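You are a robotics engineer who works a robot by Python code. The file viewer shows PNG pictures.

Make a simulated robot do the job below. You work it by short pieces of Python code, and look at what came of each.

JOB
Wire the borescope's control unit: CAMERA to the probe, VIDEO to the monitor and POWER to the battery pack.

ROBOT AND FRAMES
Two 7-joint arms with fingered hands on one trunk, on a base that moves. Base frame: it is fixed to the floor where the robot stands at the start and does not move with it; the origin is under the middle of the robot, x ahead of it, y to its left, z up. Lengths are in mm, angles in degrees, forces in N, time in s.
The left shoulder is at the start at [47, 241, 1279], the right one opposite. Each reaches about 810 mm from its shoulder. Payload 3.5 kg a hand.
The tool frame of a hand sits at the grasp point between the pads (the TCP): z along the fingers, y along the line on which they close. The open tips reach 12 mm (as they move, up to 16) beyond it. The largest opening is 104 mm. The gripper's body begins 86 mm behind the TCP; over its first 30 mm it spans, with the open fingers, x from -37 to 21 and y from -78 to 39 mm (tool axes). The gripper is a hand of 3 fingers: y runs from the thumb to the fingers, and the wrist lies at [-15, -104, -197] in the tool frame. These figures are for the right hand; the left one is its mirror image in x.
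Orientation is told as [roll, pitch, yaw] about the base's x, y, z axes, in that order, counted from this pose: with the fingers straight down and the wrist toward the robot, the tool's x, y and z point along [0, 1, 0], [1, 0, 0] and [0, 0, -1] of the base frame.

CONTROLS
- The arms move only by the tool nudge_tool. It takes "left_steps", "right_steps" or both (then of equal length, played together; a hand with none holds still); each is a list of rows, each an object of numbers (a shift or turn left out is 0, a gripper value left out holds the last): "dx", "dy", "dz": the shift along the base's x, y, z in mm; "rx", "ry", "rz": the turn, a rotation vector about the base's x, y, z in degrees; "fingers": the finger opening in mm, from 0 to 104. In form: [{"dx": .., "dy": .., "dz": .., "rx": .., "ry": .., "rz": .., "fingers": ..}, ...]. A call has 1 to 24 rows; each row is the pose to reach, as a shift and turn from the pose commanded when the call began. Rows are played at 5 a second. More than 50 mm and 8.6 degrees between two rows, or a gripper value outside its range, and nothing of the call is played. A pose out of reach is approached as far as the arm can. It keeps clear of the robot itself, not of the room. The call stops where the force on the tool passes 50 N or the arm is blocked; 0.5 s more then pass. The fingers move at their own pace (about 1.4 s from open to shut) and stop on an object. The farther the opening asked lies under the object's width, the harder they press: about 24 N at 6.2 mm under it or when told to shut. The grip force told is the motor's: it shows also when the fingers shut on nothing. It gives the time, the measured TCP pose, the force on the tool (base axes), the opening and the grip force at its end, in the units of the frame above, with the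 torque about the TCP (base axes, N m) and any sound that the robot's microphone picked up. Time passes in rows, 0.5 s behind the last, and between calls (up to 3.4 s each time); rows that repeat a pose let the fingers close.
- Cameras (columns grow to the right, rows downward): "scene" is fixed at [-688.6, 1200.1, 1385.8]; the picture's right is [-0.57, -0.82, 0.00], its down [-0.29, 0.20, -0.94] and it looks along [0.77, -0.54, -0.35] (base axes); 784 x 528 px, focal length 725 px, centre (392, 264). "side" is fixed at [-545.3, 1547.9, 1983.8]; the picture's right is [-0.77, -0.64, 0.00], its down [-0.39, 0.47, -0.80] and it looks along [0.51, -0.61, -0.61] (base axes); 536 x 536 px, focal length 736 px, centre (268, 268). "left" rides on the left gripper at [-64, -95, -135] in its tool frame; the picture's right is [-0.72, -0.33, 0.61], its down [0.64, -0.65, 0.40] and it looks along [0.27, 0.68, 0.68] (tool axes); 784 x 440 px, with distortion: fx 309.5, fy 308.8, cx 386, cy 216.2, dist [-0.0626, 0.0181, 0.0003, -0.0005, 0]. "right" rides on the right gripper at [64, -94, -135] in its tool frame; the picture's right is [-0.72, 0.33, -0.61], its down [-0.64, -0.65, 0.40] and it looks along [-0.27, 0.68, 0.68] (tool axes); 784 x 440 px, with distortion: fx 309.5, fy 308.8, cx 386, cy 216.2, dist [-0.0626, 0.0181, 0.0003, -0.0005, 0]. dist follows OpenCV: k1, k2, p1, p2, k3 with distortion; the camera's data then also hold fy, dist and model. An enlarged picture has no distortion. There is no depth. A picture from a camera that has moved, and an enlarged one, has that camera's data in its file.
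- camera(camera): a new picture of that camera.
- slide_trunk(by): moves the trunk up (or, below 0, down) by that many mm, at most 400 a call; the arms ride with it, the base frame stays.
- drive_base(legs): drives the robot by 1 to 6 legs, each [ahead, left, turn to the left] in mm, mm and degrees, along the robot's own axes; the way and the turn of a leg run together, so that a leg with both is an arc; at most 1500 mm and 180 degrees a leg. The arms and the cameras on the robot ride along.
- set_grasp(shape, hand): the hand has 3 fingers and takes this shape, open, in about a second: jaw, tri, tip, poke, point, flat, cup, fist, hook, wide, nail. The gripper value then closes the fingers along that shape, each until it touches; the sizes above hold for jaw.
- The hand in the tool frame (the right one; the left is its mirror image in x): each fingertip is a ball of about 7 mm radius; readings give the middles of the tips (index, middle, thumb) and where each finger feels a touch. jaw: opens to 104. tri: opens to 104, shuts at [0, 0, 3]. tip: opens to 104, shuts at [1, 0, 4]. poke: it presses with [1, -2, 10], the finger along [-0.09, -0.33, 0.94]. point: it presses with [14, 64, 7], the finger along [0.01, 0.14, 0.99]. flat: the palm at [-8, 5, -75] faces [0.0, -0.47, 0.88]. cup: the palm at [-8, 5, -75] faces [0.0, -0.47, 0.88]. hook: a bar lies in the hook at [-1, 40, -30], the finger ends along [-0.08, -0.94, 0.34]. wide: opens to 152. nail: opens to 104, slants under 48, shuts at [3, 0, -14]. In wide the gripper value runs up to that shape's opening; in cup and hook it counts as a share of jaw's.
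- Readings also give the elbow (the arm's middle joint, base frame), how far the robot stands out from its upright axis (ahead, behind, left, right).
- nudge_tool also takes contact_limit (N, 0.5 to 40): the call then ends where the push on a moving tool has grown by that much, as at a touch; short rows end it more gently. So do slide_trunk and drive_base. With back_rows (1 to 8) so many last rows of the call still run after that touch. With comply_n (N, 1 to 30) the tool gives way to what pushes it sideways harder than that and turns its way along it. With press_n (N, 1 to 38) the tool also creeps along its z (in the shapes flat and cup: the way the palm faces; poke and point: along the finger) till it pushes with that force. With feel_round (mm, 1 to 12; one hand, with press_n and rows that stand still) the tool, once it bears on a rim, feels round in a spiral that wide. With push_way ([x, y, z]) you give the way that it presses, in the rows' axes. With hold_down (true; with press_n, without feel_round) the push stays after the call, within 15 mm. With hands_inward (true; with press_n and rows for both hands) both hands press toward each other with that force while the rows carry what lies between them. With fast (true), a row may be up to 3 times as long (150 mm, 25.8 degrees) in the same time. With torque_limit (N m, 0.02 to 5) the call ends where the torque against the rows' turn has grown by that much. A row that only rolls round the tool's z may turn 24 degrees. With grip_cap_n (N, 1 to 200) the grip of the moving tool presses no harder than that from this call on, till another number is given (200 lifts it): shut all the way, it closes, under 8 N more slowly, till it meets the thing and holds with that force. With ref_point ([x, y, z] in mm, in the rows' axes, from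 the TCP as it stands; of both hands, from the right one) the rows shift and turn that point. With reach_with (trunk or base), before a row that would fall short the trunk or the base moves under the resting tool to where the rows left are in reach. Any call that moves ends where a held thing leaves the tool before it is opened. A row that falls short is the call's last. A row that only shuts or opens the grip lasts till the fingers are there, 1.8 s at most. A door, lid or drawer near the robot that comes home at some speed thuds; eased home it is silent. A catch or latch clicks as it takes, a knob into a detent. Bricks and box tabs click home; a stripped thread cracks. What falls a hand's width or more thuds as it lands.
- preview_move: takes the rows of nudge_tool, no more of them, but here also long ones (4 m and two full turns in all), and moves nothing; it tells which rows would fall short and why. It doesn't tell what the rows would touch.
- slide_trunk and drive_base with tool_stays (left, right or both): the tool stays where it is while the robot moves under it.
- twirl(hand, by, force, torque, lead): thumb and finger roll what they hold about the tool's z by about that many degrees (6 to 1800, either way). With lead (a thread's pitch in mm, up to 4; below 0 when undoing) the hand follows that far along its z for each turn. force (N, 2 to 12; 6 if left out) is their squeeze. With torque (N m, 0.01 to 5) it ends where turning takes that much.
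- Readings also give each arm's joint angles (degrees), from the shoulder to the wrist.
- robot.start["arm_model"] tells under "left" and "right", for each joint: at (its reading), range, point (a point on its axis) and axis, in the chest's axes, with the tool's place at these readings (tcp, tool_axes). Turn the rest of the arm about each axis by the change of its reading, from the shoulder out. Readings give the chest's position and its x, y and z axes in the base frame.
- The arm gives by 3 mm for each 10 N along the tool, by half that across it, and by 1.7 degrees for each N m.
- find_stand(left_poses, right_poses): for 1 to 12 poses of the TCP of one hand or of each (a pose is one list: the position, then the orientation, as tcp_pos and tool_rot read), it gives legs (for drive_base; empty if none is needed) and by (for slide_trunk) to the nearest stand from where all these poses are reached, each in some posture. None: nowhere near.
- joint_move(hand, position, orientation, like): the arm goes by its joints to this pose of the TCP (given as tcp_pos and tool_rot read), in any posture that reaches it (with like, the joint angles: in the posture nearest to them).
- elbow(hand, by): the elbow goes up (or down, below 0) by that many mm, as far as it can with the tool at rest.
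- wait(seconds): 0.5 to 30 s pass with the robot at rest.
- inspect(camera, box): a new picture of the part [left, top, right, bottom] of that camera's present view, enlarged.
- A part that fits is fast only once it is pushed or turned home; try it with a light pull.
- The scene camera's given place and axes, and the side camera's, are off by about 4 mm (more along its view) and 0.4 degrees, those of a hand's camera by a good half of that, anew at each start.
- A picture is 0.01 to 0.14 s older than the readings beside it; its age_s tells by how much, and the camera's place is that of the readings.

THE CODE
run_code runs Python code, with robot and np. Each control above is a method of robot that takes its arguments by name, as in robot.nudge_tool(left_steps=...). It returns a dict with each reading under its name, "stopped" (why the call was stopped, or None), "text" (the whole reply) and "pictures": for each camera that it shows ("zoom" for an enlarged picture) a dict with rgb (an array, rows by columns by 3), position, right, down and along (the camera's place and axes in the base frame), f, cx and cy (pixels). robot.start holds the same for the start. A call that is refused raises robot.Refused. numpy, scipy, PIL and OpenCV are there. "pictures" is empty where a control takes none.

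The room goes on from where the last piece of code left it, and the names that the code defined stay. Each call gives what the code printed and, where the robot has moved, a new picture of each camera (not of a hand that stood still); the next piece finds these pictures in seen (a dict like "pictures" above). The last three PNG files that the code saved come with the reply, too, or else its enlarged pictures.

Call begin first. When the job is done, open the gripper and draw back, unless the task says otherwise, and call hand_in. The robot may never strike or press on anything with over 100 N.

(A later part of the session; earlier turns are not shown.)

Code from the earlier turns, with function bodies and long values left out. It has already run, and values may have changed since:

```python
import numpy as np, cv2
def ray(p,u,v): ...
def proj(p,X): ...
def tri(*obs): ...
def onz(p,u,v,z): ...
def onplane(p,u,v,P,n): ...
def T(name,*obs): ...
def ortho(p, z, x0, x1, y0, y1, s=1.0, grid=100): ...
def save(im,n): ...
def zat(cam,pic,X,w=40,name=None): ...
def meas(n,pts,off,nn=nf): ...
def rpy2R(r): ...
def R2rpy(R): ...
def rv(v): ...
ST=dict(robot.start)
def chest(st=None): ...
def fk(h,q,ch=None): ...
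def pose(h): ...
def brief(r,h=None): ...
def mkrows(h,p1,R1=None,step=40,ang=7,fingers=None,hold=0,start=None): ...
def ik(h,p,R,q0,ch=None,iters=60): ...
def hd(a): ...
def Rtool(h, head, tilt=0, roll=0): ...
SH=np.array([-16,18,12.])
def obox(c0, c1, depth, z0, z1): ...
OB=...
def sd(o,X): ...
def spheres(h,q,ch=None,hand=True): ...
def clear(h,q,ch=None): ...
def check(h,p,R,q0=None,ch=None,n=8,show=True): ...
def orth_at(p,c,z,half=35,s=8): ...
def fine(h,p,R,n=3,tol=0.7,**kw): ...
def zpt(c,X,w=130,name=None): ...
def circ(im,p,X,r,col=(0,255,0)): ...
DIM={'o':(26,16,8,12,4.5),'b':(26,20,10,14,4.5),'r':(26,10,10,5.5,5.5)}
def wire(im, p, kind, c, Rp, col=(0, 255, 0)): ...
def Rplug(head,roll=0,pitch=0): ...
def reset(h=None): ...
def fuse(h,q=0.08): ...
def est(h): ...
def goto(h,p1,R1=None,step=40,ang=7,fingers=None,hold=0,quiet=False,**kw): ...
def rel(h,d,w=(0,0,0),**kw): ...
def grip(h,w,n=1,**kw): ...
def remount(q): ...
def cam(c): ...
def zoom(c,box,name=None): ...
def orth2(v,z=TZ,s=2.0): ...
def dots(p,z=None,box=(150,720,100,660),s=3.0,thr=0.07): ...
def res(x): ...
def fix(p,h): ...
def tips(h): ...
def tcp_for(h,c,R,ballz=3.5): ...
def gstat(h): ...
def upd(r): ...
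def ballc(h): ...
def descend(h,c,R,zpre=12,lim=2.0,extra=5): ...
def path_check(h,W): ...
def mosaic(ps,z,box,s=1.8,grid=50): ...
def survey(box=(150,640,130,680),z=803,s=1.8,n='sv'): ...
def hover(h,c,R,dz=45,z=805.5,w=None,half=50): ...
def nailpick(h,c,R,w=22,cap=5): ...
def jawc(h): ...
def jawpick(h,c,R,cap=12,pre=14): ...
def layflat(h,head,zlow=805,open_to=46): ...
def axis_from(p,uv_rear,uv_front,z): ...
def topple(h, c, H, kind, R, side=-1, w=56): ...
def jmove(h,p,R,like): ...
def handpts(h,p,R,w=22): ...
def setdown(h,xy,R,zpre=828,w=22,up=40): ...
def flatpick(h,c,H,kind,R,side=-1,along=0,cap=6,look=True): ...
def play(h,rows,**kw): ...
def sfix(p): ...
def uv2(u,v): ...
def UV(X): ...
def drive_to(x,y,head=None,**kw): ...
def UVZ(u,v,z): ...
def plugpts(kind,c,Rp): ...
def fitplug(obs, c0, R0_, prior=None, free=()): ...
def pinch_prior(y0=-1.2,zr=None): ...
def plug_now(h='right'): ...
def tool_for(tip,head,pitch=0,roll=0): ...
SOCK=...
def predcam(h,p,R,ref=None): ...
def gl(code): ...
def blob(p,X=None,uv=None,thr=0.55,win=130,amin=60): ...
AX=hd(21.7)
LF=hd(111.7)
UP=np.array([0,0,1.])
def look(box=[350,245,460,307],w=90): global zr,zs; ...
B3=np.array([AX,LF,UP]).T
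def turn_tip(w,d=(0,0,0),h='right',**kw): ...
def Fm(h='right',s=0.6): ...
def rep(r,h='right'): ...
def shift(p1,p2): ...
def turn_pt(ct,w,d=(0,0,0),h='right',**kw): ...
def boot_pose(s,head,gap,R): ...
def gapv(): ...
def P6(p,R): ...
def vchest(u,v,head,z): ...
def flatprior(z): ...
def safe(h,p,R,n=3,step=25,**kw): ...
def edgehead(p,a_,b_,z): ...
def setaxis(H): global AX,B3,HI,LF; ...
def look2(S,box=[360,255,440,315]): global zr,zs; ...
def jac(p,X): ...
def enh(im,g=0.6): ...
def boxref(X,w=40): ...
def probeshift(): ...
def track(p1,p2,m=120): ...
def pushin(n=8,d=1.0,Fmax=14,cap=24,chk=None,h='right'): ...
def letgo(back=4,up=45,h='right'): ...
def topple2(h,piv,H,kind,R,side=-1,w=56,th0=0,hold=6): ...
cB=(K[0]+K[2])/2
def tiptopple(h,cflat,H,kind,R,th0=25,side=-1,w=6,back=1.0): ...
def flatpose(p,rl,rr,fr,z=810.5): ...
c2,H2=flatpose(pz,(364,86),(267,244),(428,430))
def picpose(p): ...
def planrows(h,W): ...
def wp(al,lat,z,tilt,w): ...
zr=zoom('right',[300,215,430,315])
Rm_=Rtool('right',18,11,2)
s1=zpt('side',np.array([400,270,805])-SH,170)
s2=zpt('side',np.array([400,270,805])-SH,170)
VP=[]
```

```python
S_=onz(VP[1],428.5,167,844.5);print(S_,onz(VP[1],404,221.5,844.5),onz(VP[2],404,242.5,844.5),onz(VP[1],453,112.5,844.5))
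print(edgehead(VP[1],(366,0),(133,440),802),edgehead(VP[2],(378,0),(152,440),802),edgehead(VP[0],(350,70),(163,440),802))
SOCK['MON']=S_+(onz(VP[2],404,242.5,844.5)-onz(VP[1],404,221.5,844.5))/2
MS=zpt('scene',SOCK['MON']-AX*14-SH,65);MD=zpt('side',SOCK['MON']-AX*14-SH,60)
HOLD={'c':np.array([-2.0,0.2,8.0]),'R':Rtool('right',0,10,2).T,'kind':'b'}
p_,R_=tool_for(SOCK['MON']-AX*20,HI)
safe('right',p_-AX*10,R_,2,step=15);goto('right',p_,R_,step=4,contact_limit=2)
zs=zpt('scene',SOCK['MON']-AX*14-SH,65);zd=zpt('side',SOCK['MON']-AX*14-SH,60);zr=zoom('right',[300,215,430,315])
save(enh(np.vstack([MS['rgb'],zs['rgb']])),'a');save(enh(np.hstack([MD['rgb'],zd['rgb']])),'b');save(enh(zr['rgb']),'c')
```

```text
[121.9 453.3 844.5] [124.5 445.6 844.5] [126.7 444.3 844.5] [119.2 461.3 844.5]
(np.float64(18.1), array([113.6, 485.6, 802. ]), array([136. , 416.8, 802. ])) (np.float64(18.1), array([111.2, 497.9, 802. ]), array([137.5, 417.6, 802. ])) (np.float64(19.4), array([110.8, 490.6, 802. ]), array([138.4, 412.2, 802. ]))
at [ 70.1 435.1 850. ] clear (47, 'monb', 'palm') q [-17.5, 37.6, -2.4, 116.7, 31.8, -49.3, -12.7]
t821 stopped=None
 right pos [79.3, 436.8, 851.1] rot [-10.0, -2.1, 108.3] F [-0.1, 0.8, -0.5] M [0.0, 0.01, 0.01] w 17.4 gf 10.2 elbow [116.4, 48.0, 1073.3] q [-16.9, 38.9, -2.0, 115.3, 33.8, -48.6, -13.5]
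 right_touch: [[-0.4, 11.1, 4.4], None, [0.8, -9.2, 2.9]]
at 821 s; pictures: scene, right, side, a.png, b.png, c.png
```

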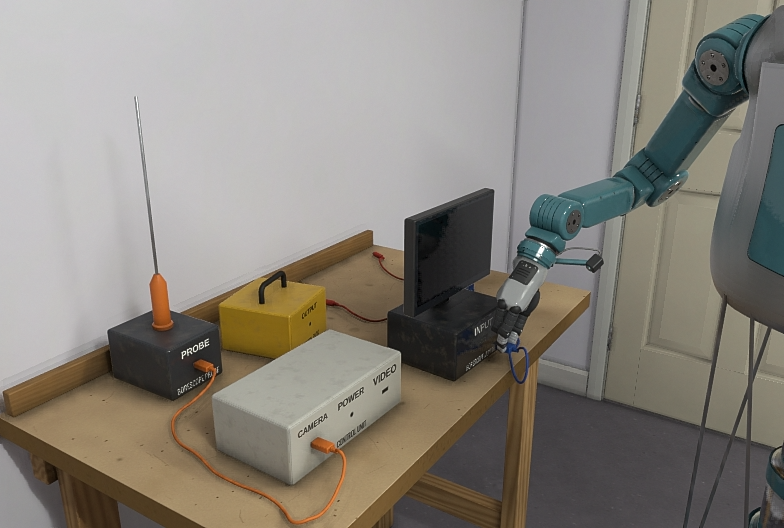

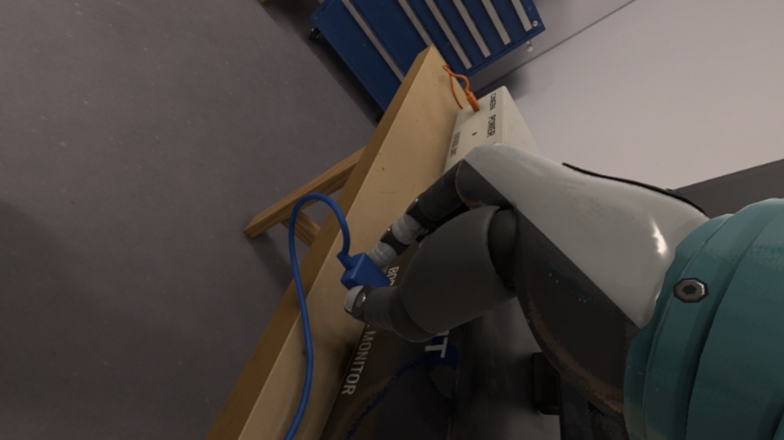

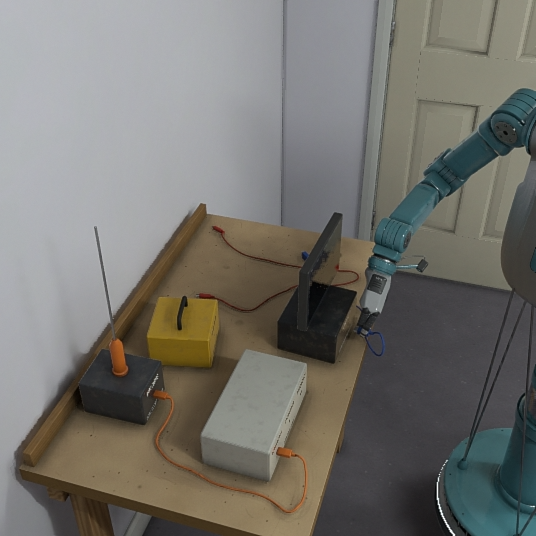

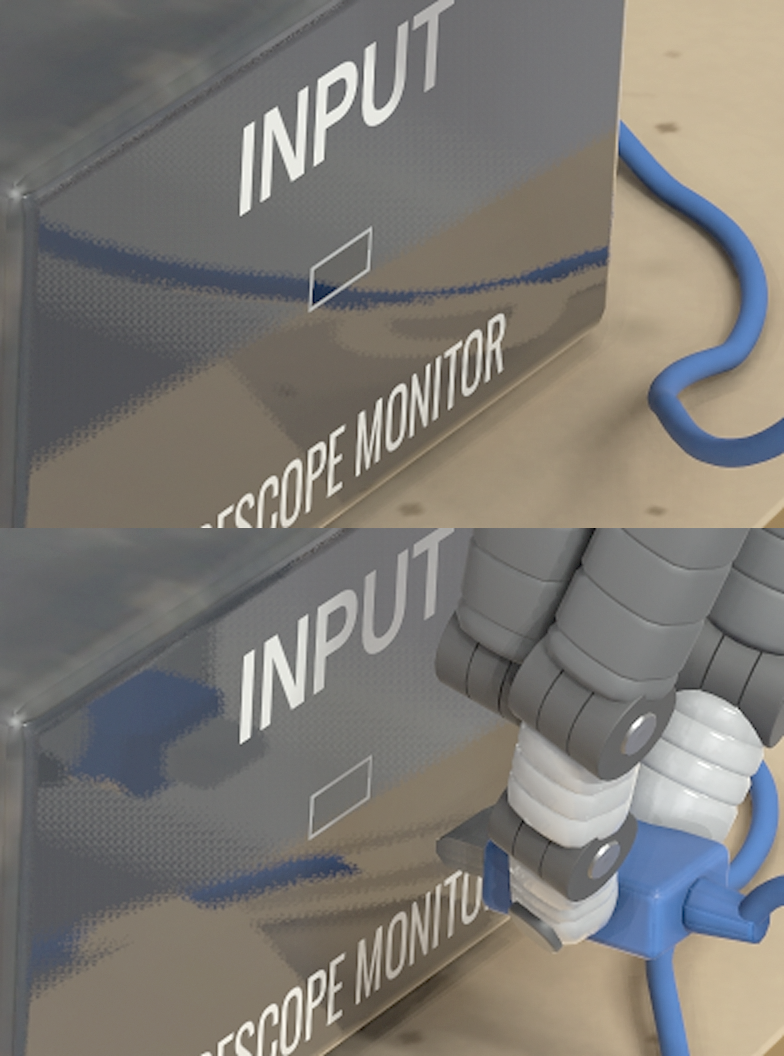

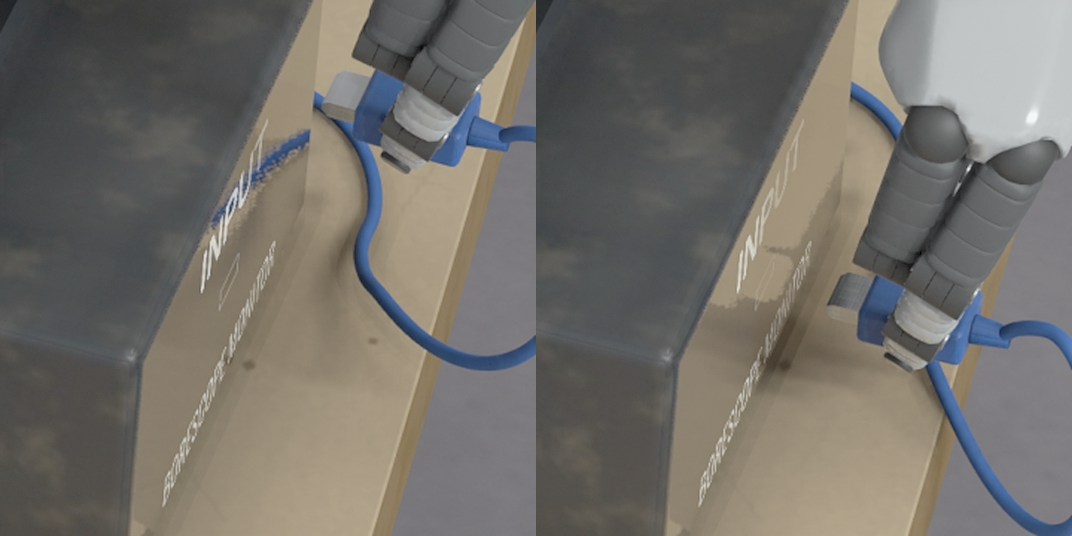

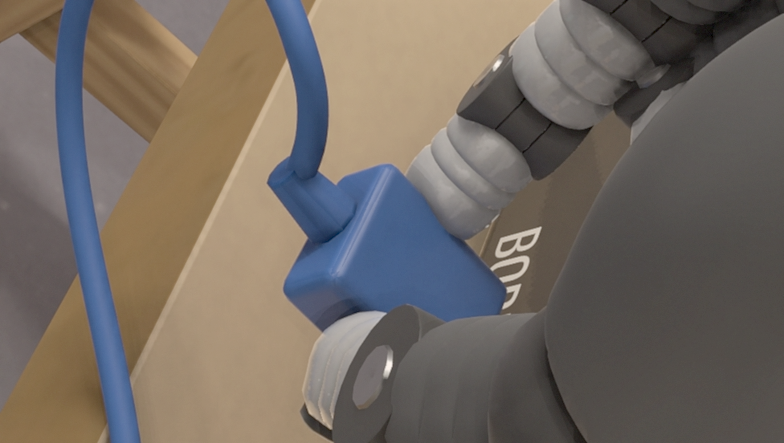

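```python
def anchor(p,X,uv):
    # shift the camera sideways so that X projects on uv; returns the shift, usable for later pictures of that camera
    q=sfix(p);o,d=ray(q,*uv);X=np.array(X);return SH+(X-(o+d*((X-o)@d)))
def anch(p,sh):
    q=dict(p);q['position']=np.array(p['position'])+sh;return q
shS=anchor(MS,SOCK['MON'],(341,269));shD=anchor(MD,SOCK['MON'],(229,282));print(shS,shD)
fs,fd=anch(zs,shS),anch(zd,shD)
obs=[(fs,(22,5.5,0),(438,320)),(fs,(13,10,-5),(484,381)),(fs,(13,10,5),(485,314)),(fs,(-13,10,5),(661,366)),(fs,(-13,10,-5),(662,436)),(fs,(-13,-10,5),(730,314)),(fs,(-23,0,0),(757,391)),
(fd,(22,5.5,0),(292,313)),(fd,(20.5,-7,2.25),(305,273)),(fd,(13,-10,5),(340,274)),(fd,(13,10,-5),(321,342)),(fd,(-13,10,-5),(425,366)),(fd,(-23,0,0),(470,337)),
(zr,(-13,10,5),(392,161)),(zr,(-13,-10,5),(335,281)),(zr,(-13,-10,-5),(280,290)),(zr,(13,10,5),(512,290)),(zr,(-23,0,0),(282,174))]
c,Rp=plug_now();c1,R1,off=fitplug(obs,c,Rp,None,free=(zr,))
pT,RT=pose('right');print('tip-slot',(c1+22*R1[:,0]-SOCK['MON'])@B3,'in tool',RT.T@(c1-pT))
ims=[]
for f in (fs,fd):
    im=enh(f['rgb']).copy();wire(im,f,'b',c1,R1);ims.append(im[:528])
save(np.hstack(ims),'a')
```

```text
[-11.6  19.7  16.2] [-10.9  15.5  17.4]
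fit rms px 4.4 c [ 85.3 437.  843.1] head,pitch,roll [20.1  0.   1.7] [ 3.8 -9.3]
tip-slot [-18.7  -2.3  -1.4] in tool [-4.3 -2.   8.8]
at 821 s; pictures: a.png
```

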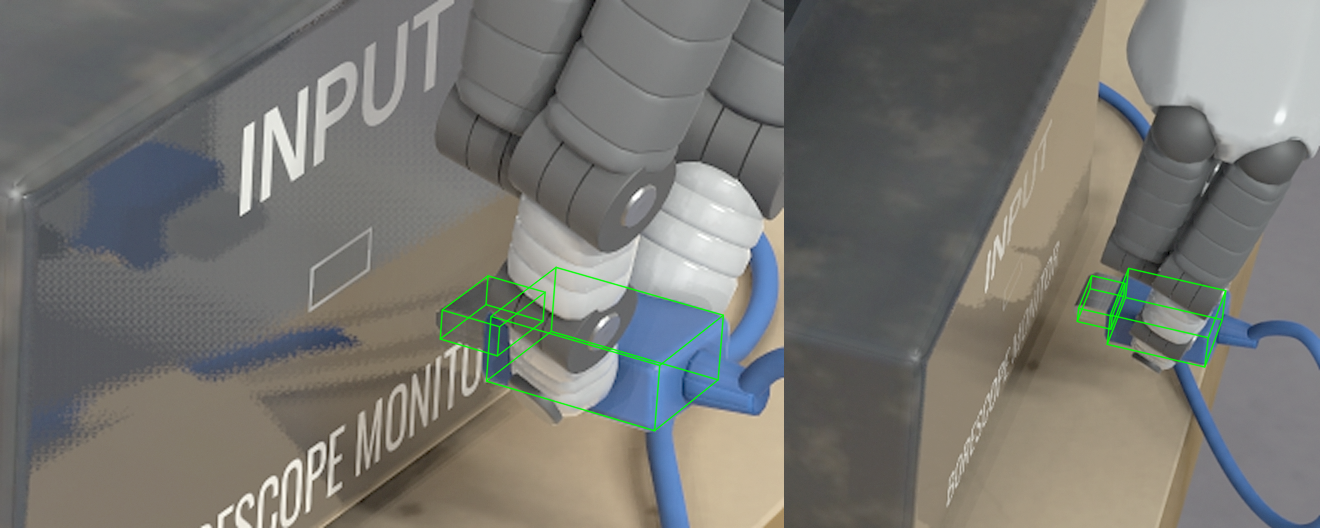

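```python
DIM['b']=(28,20,10,14,4.5)
obs2=[(p,(m[0]+np.sign(m[0]),m[1],m[2]),uv) for p,m,uv in obs]
c1,R1,off=fitplug(obs2,c,Rp,None,free=(zr,))
print('tip-slot',(c1+23*R1[:,0]-SOCK['MON'])@B3,(tri((fs,438,320),(fd,292,313))[0]-SOCK['MON'])@B3,tri((fs,438,320),(fd,292,313))[1])
pE,RE=est('right');HOLD={'c':RE.T@(c1+R1[:,0]-pE),'R':RE.T@R1,'kind':'b'}
p_,R_=tool_for(SOCK['MON']-AX*3.5,18.4)
goto('right',p_,R_,step=3,ang=1,contact_limit=2,hold=1)
def two(S,ws=45,wd=40):
    global zs,zd,fs,fd
    zs=zpt('scene',S-AX*6-shS,ws);zd=zpt('side',S-AX*6-shD,wd);fs,fd=anch(zs,shS),anch(zd,shD);ims=[]
    for f in (fs,fd):ims.append(enh(f['rgb'])[:528])
    save(np.hstack(ims),'a')
    ims=[x.copy() for x in ims]
    for im,f in zip(ims,(fs,fd)):
        for al in (0,-3):
            for la in (5.5,-5.5):
                u_,v_=proj(f,S+AX*al+LF*la);cv2.drawMarker(im,(int(u_),int(v_)),(0,255,0) if al==0 else (255,0,0),cv2.MARKER_CROSS,9,1)
    save(np.hstack(ims),'b');print('scene',proj(fs,S+LF*5.5).round(0),jac(fs,S).tolist(),'side',proj(fd,S+LF*5.5).round(0),jac(fd,S).tolist())
two(SOCK['MON'])
```

```text
fit rms px 2.4 c [ 85.4 436.8 843.1] head,pitch,roll [18.9 -1.3  0.2] [ 5.4 -3.2]
tip-slot [-17.7  -2.9  -1.9] [-18.7   5.3  -0.3] [0. 0.]
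t822 stopped=None
 right pos [91.6, 444.0, 854.1] rot [-11.3, -2.0, 108.0] F [-0.1, 0.1, -0.8] M [-0.02, 0.02, -0.03] w 17.4 gf 9.7 elbow [114.9, 53.2, 1069.8] q [-15.5, 38.3, -1.1, 114.0, 33.8, -49.2, -14.9]
 right_touch: [[-0.4, 10.7, 4.3], None, [-0.6, -9.9, 3.0]]
scene [313. 272.] [[-8.17, -2.52], [-4.71, 3.38], [0.41, -8.42]] side [227. 282.] [[-5.5, -1.39], [-1.62, 3.57], [0.37, -4.27]]
at 822 s; pictures: scene, right, side, a.png, b.png
```

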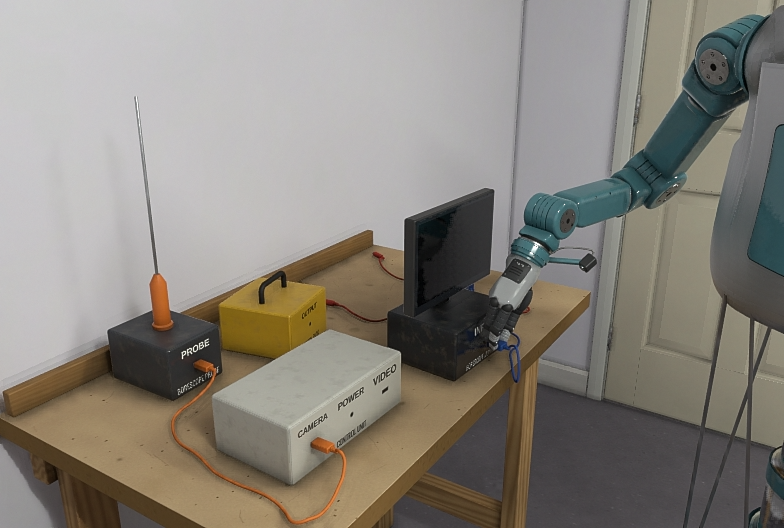

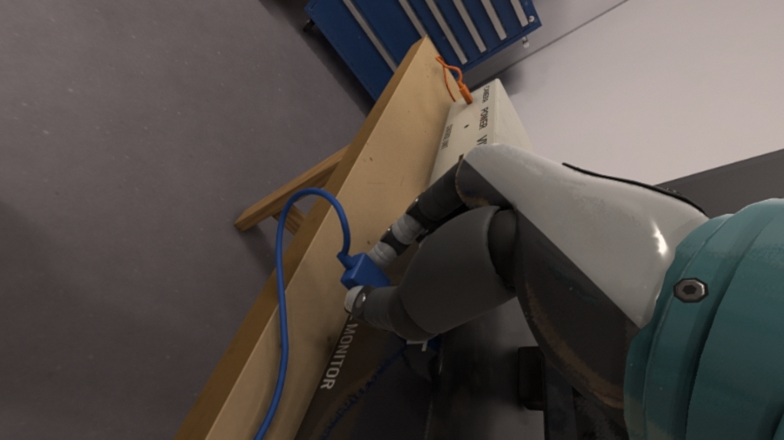

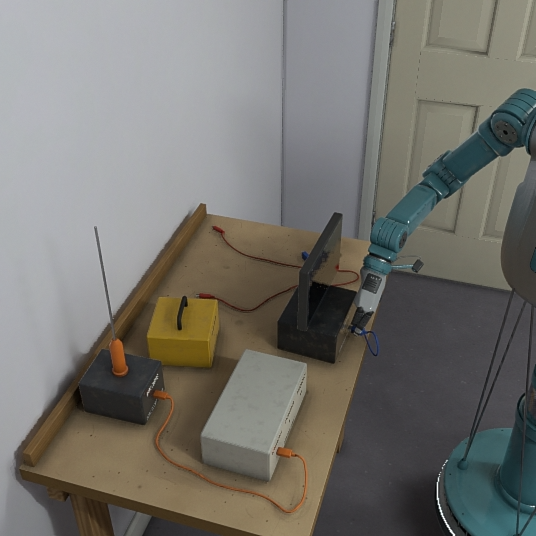

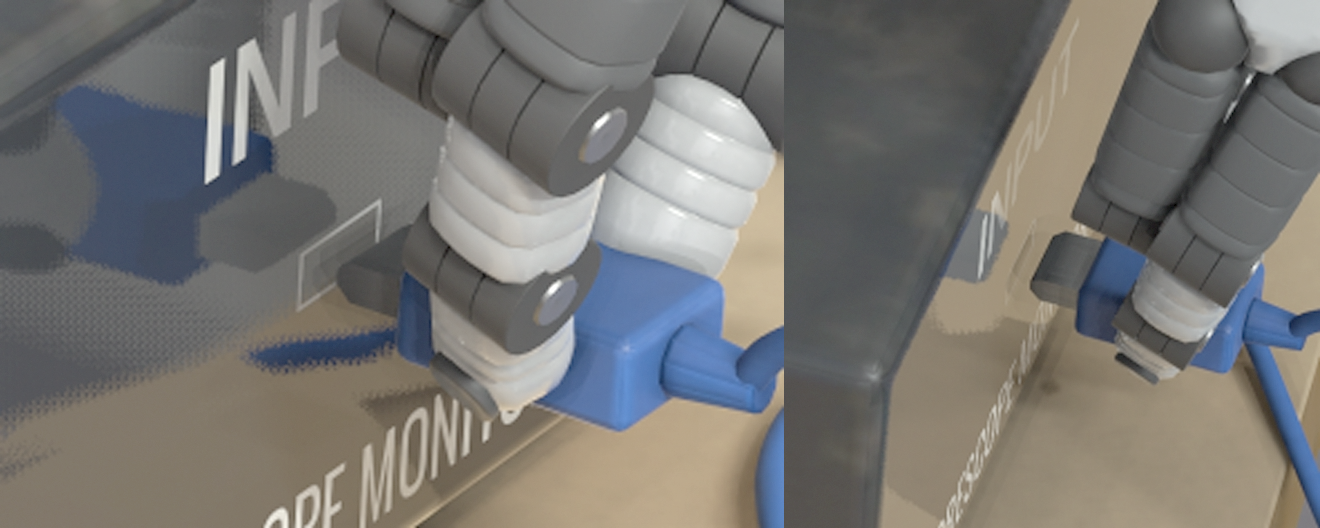

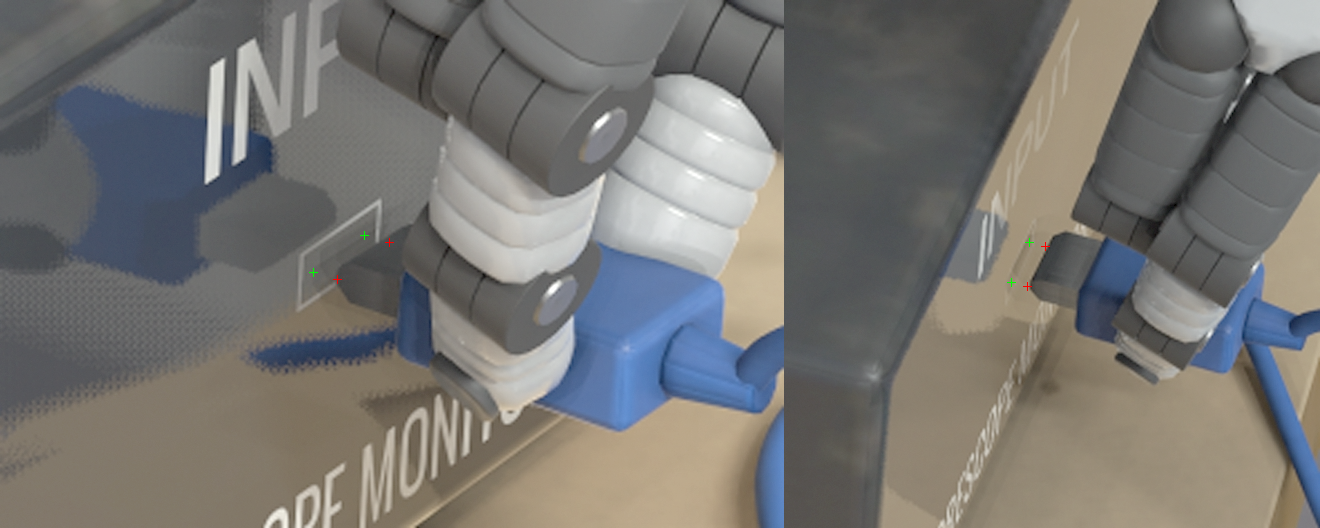

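```python
rel('right',-UP*0.5,step=1,quiet=True)
pC=pose('right')[0]
r=rel('right',AX*8,step=0.6,contact_limit=2,quiet=True);rep(r)
two(SOCK['MON'])
```

```text
t826 stopped=stopped in row 13 (right hand): the force on the tool changed by as much as was asked; the commanded pose now lies on the row's line, as far along as the tool got
 right pos [95.9, 446.5, 853.1] rot [-11.3, -2.1, 108.0] F [-1.0, -0.1, 0.0] M [-0.01, 0.0, 0.04] w 16.8 gf 9.8 elbow [119.0, 55.8, 1072.8] q [-15.1, 39.1, -1.0, 113.1, 34.9, -48.8, -15.4]
 right_touch: [[0.4, 11.0, 4.0], None, [-0.1, -9.8, 2.4]]
[ 4.1  0.3 -0.4] F [-1.   0.2  0. ] M [-0.  0.  0.] gf 9.8 w 16.8 stopped in row 13 (right hand): the force on the tool changed by as much as was asked; the commanded pose now lies on the row's line, as far along as the tool got
scene [313. 272.] [[-8.17, -2.52], [-4.71, 3.38], [0.41, -8.42]] side [227. 282.] [[-5.5, -1.39], [-1.62, 3.57], [0.37, -4.27]]
at 826 s; pictures: scene, right, side, a.png, b.png
```

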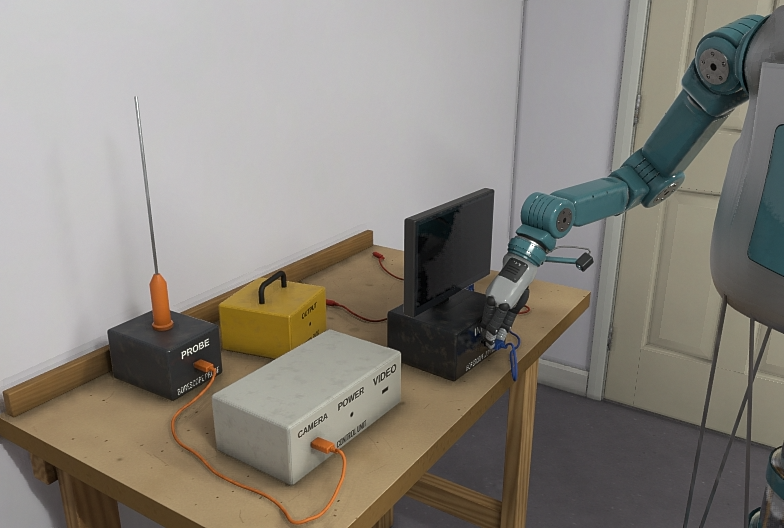

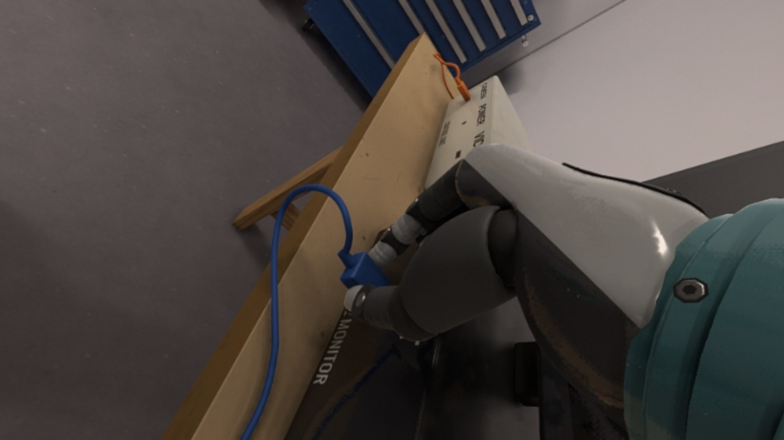

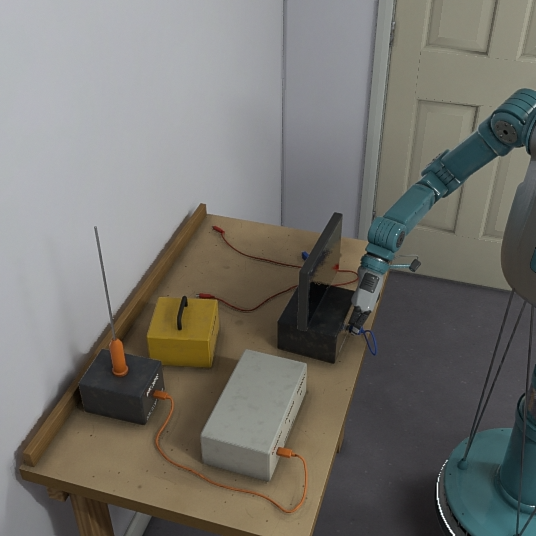

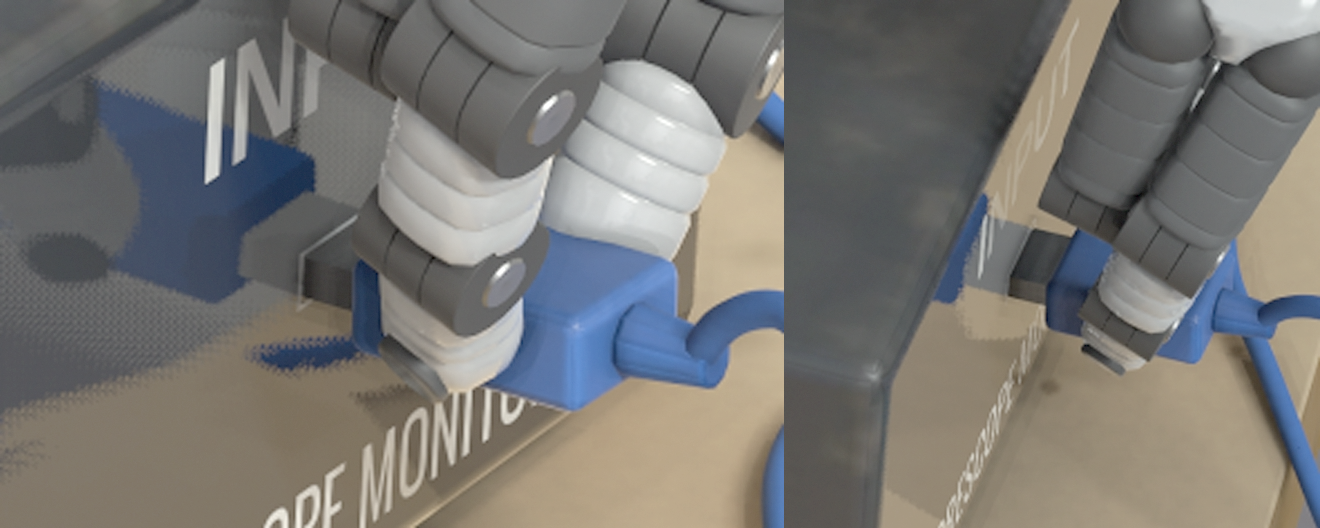

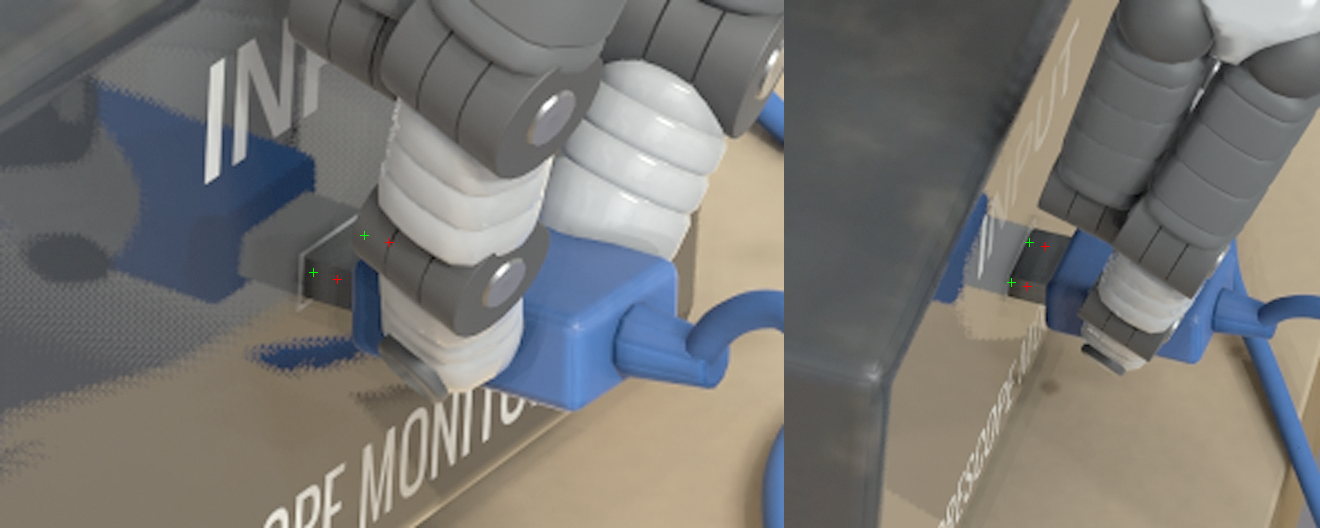

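```python
MREF=zoom('scene',[395,205,455,245])
def monshift():return track(MREF,zoom('scene',[395,205,455,245]))
print(pushin(n=4,d=1.0,Fmax=7,cap=14,chk=monshift))
two(SOCK['MON']);save(MREF['rgb'],'b')
```

```text
[ 4.1  0.5 -0.5] F [-1.9 -1.7 -0.3] M [-0.  0. -0.] gf 13.9 w 16.1 None
    [[1.3, 11.1, 3.7], None, [-0.2, -10.7, 3.4]] (0, 0, 1.0)
[ 6.1  0.3 -1. ] F [-2.4 -0.6  0.8] M [ 0.  -0.  -0.1] gf 13.6 w 16.1 None
    [[1.3, 10.8, 3.8], None, [-0.3, -9.7, 3.8]] (0, 0, 1.0)
[ 7.2 -0.2  1.3] F [-4.3 -0.6  0.2] M [-0.   0.  -0.1] gf 14.0 w 16.2 None
    [[1.1, 10.3, 3.8], None, [0.9, -10.6, 3.2]] (0, 0, 1.0)
[7.7 0.1 1. ] F [-4.5 -1.9 -0.2] M [-0.   0.1 -0. ] gf 14.6 w 16.2 None
    [[1.4, 11.1, 3.8], None, [0.9, -9.5, 3.4]] (0, 0, 1.0)
None
scene [313. 272.] [[-8.17, -2.52], [-4.71, 3.38], [0.41, -8.42]] side [227. 282.] [[-5.5, -1.39], [-1.62, 3.57], [0.37, -4.27]]
at 831 s; pictures: scene, side, a.png, b.png
```

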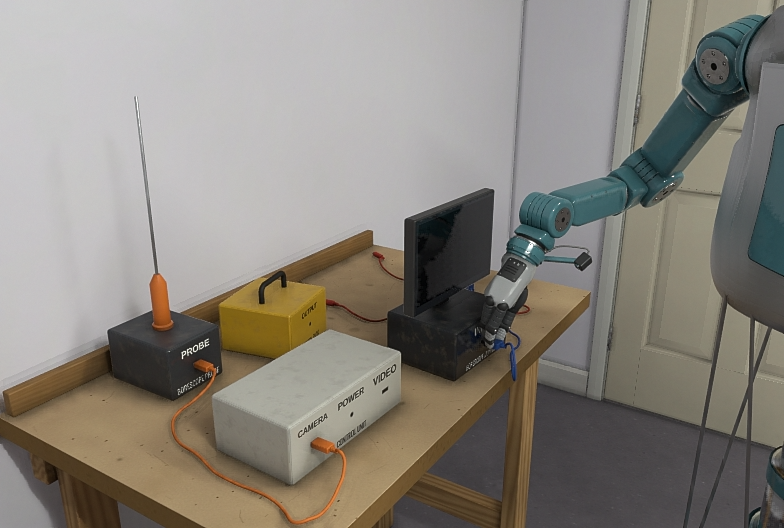

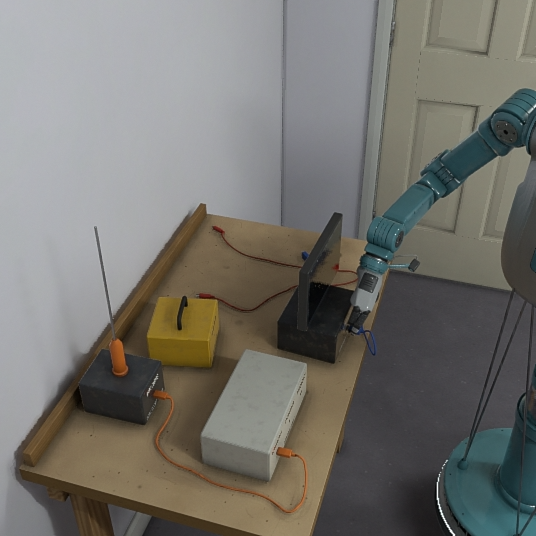

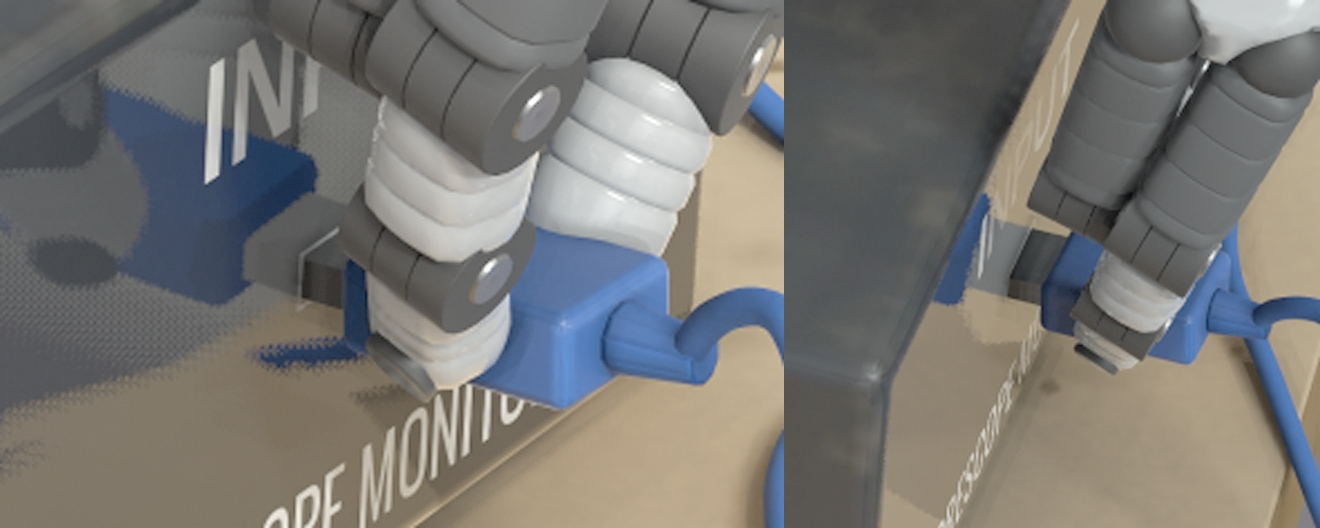

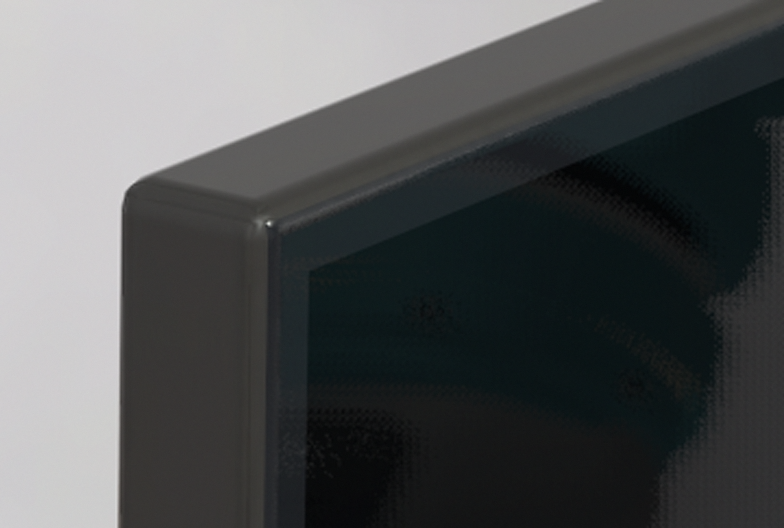

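```python
rel('right',-LF*0.5,quiet=True)
print(pushin(n=5,d=1.0,Fmax=10,cap=22,chk=monshift))
two(SOCK['MON']);s1=np.hstack([enh(zs['rgb']),enh(zd['rgb'])[:528]]);save(enh(zoom('right',[300,215,430,315])['rgb']),'b')
```

```text
[ 9.  -0.9 -0.8] F [-3.6 -5.4  0.5] M [ 0.   0.  -0.1] gf 22.2 w 15.2 None
    [[5.3, 9.7, 3.9], None, [1.5, -11.0, 2.2]] (0, 0, 1.0)
[10.1  0.3  0.8] F [-4.5  0.4  0.5] M [-0.  0.  0.] gf 22.0 w 15.2 None
    [[1.3, 11.3, 3.9], None, [2.6, -9.7, 2.9]] (0, 0, 1.0)
[9.5 0.7 0.7] F [-5.9  1.9  1.1] M [0.  0.1 0. ] gf 21.7 w 15.9 None
    [[0.5, 11.8, 4.3], None, [3.1, -8.8, 3.5]] (0, 0, 1.0)
[10.2  0.7  1.8] F [-6.9 -0.5  1.3] M [-0.   0.1 -0. ] gf 21.5 w 15.8 None
    [[1.6, 11.5, 3.9], None, [3.0, -9.1, 3.3]] (0, 0, 1.0)
[10.8  0.7  1.8] F [-8.7 -0.5  1.6] M [-0.   0.1 -0.1] gf 22.2 w 16.1 None
    [[2.0, 10.8, 4.4], None, [2.1, -10.6, 2.6]] (-1, 0, 1.0)
None
scene [313. 272.] [[-8.17, -2.52], [-4.71, 3.38], [0.41, -8.42]] side [227. 282.] [[-5.5, -1.39], [-1.62, 3.57], [0.37, -4.27]]
at 838 s; pictures: scene, right, side, a.png, b.png
```

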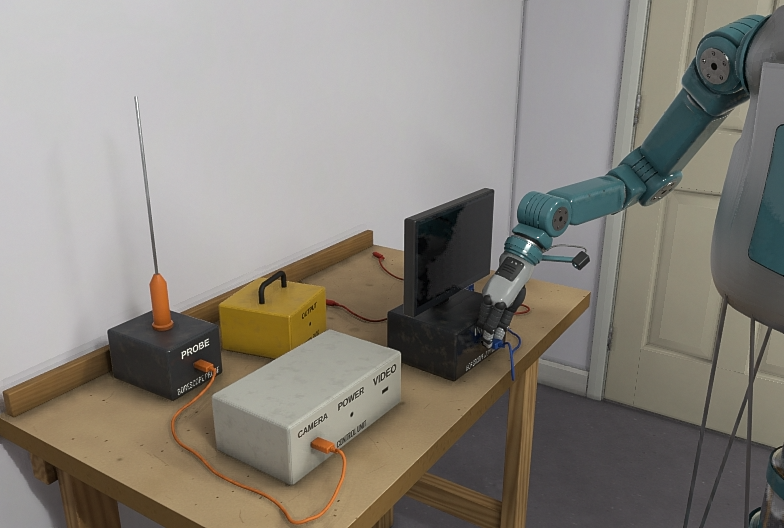

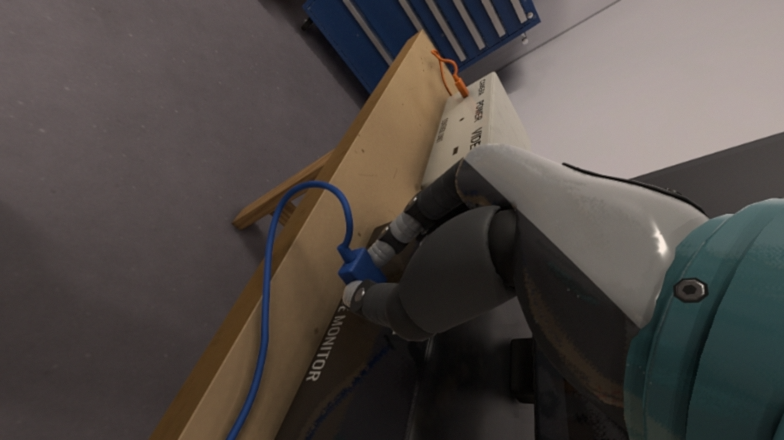

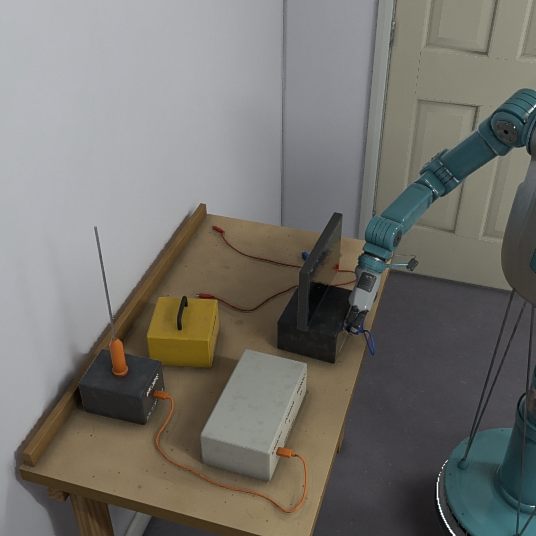

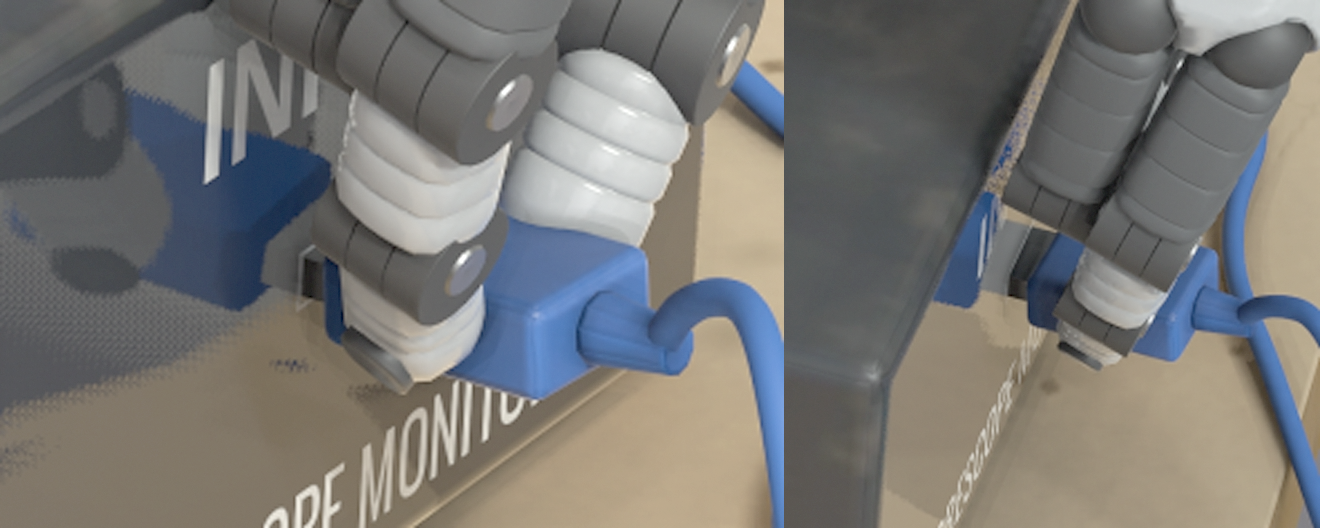

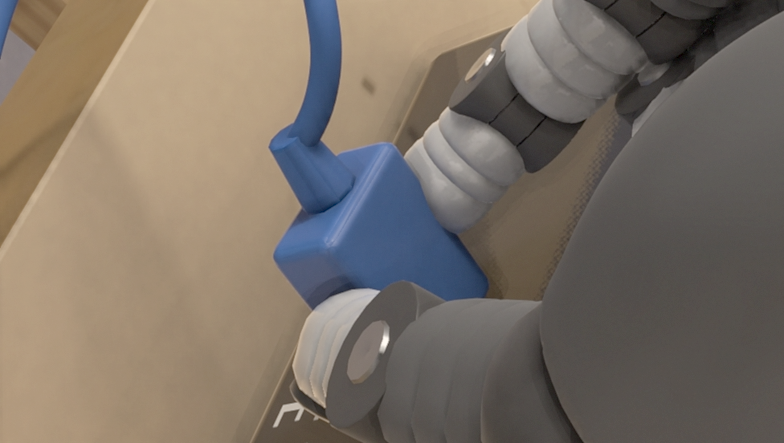

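```python
def pushin(n=8,d=1.0,Fmax=14,cap=24,chk=None,h='right'):
    for i_ in range(n):
        r=rel(h,AX*d,step=0.5,quiet=True,hold=2,grip_cap_n=cap);rep(r,h);s=chk() if chk else (0,0);t=ST.get(h+'_touch');print('   ',t,s)
        if 'snap' in r['text'] or 'click' in r['text']:return 'snap'
        if np.array(r[h+'_wrist_force'])@AX<-Fmax:return 'force'
        if t and t[1] and ST[h+'_shape'] in('nail','tip'):return 'finger'
        if abs(s[0])+abs(s[1])>10:return 'slid'
print(pushin(n=7,d=1.0,Fmax=16,cap=24,chk=monshift))
two(SOCK['MON'])
```

```text
[10.1  0.7  1.6] F [-9.   0.2  1.6] M [-0.   0.1  0. ] gf 23.8 w 15.5 None
    [[1.6, 10.8, 3.8], None, [2.1, -10.1, 3.7]] (-1, 0, 1.0)
[10.4  0.7  2.2] F [-10.3  -0.6   1.1] M [-0.   0.1  0. ] gf 23.7 w 15.5 None
    [[0.8, 11.5, 3.1], None, [1.4, -9.5, 2.8]] (-1, 0, 1.0)
[10.7  0.7  1.9] F [-13.1  -1.3   2.6] M [-0.   0.1 -0. ] gf 23.8 w 15.5 None
    [[0.9, 11.3, 3.1], None, [0.6, -9.6, 3.1]] (-1, 0, 1.0)
[10.6  0.6  1.8] F [-13.8  -2.1   1.7] M [-0.   0.1 -0. ] gf 24.2 w 15.5 None
    [[0.3, 10.7, 3.0], None, [1.1, -9.2, 2.7]] (-1, 0, 1.0)
[11.1  0.4 -0.6] F [-14.2  -2.5   1.6] M [-0.   0.1 -0. ] gf 24.1 w 15.1 None
    [[1.3, 10.9, 3.2], None, [0.1, -9.9, 2.4]] (-1, 0, 1.0)
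[11.6  1.7  0.7] F [-15.9  -1.    1.9] M [-0.   0.  -0.1] gf 23.8 w 16.2 None
    [[0.6, 10.1, 2.9], None, [0.4, -10.6, 3.0]] (-1, 0, 1.0)
[12.2  2.1  0.5] F [-16.8  -2.9   1.8] M [-0.   0.  -0.1] gf 24.1 w 16.6 None
    [[1.3, 9.6, 2.9], None, [-0.4, -10.3, 3.9]] (-2, 0, 1.0)
force
scene [313. 272.] [[-8.17, -2.52], [-4.71, 3.38], [0.41, -8.42]] side [227. 282.] [[-5.5, -1.39], [-1.62, 3.57], [0.37, -4.27]]
at 845 s; pictures: scene, side, a.png, b.png
```

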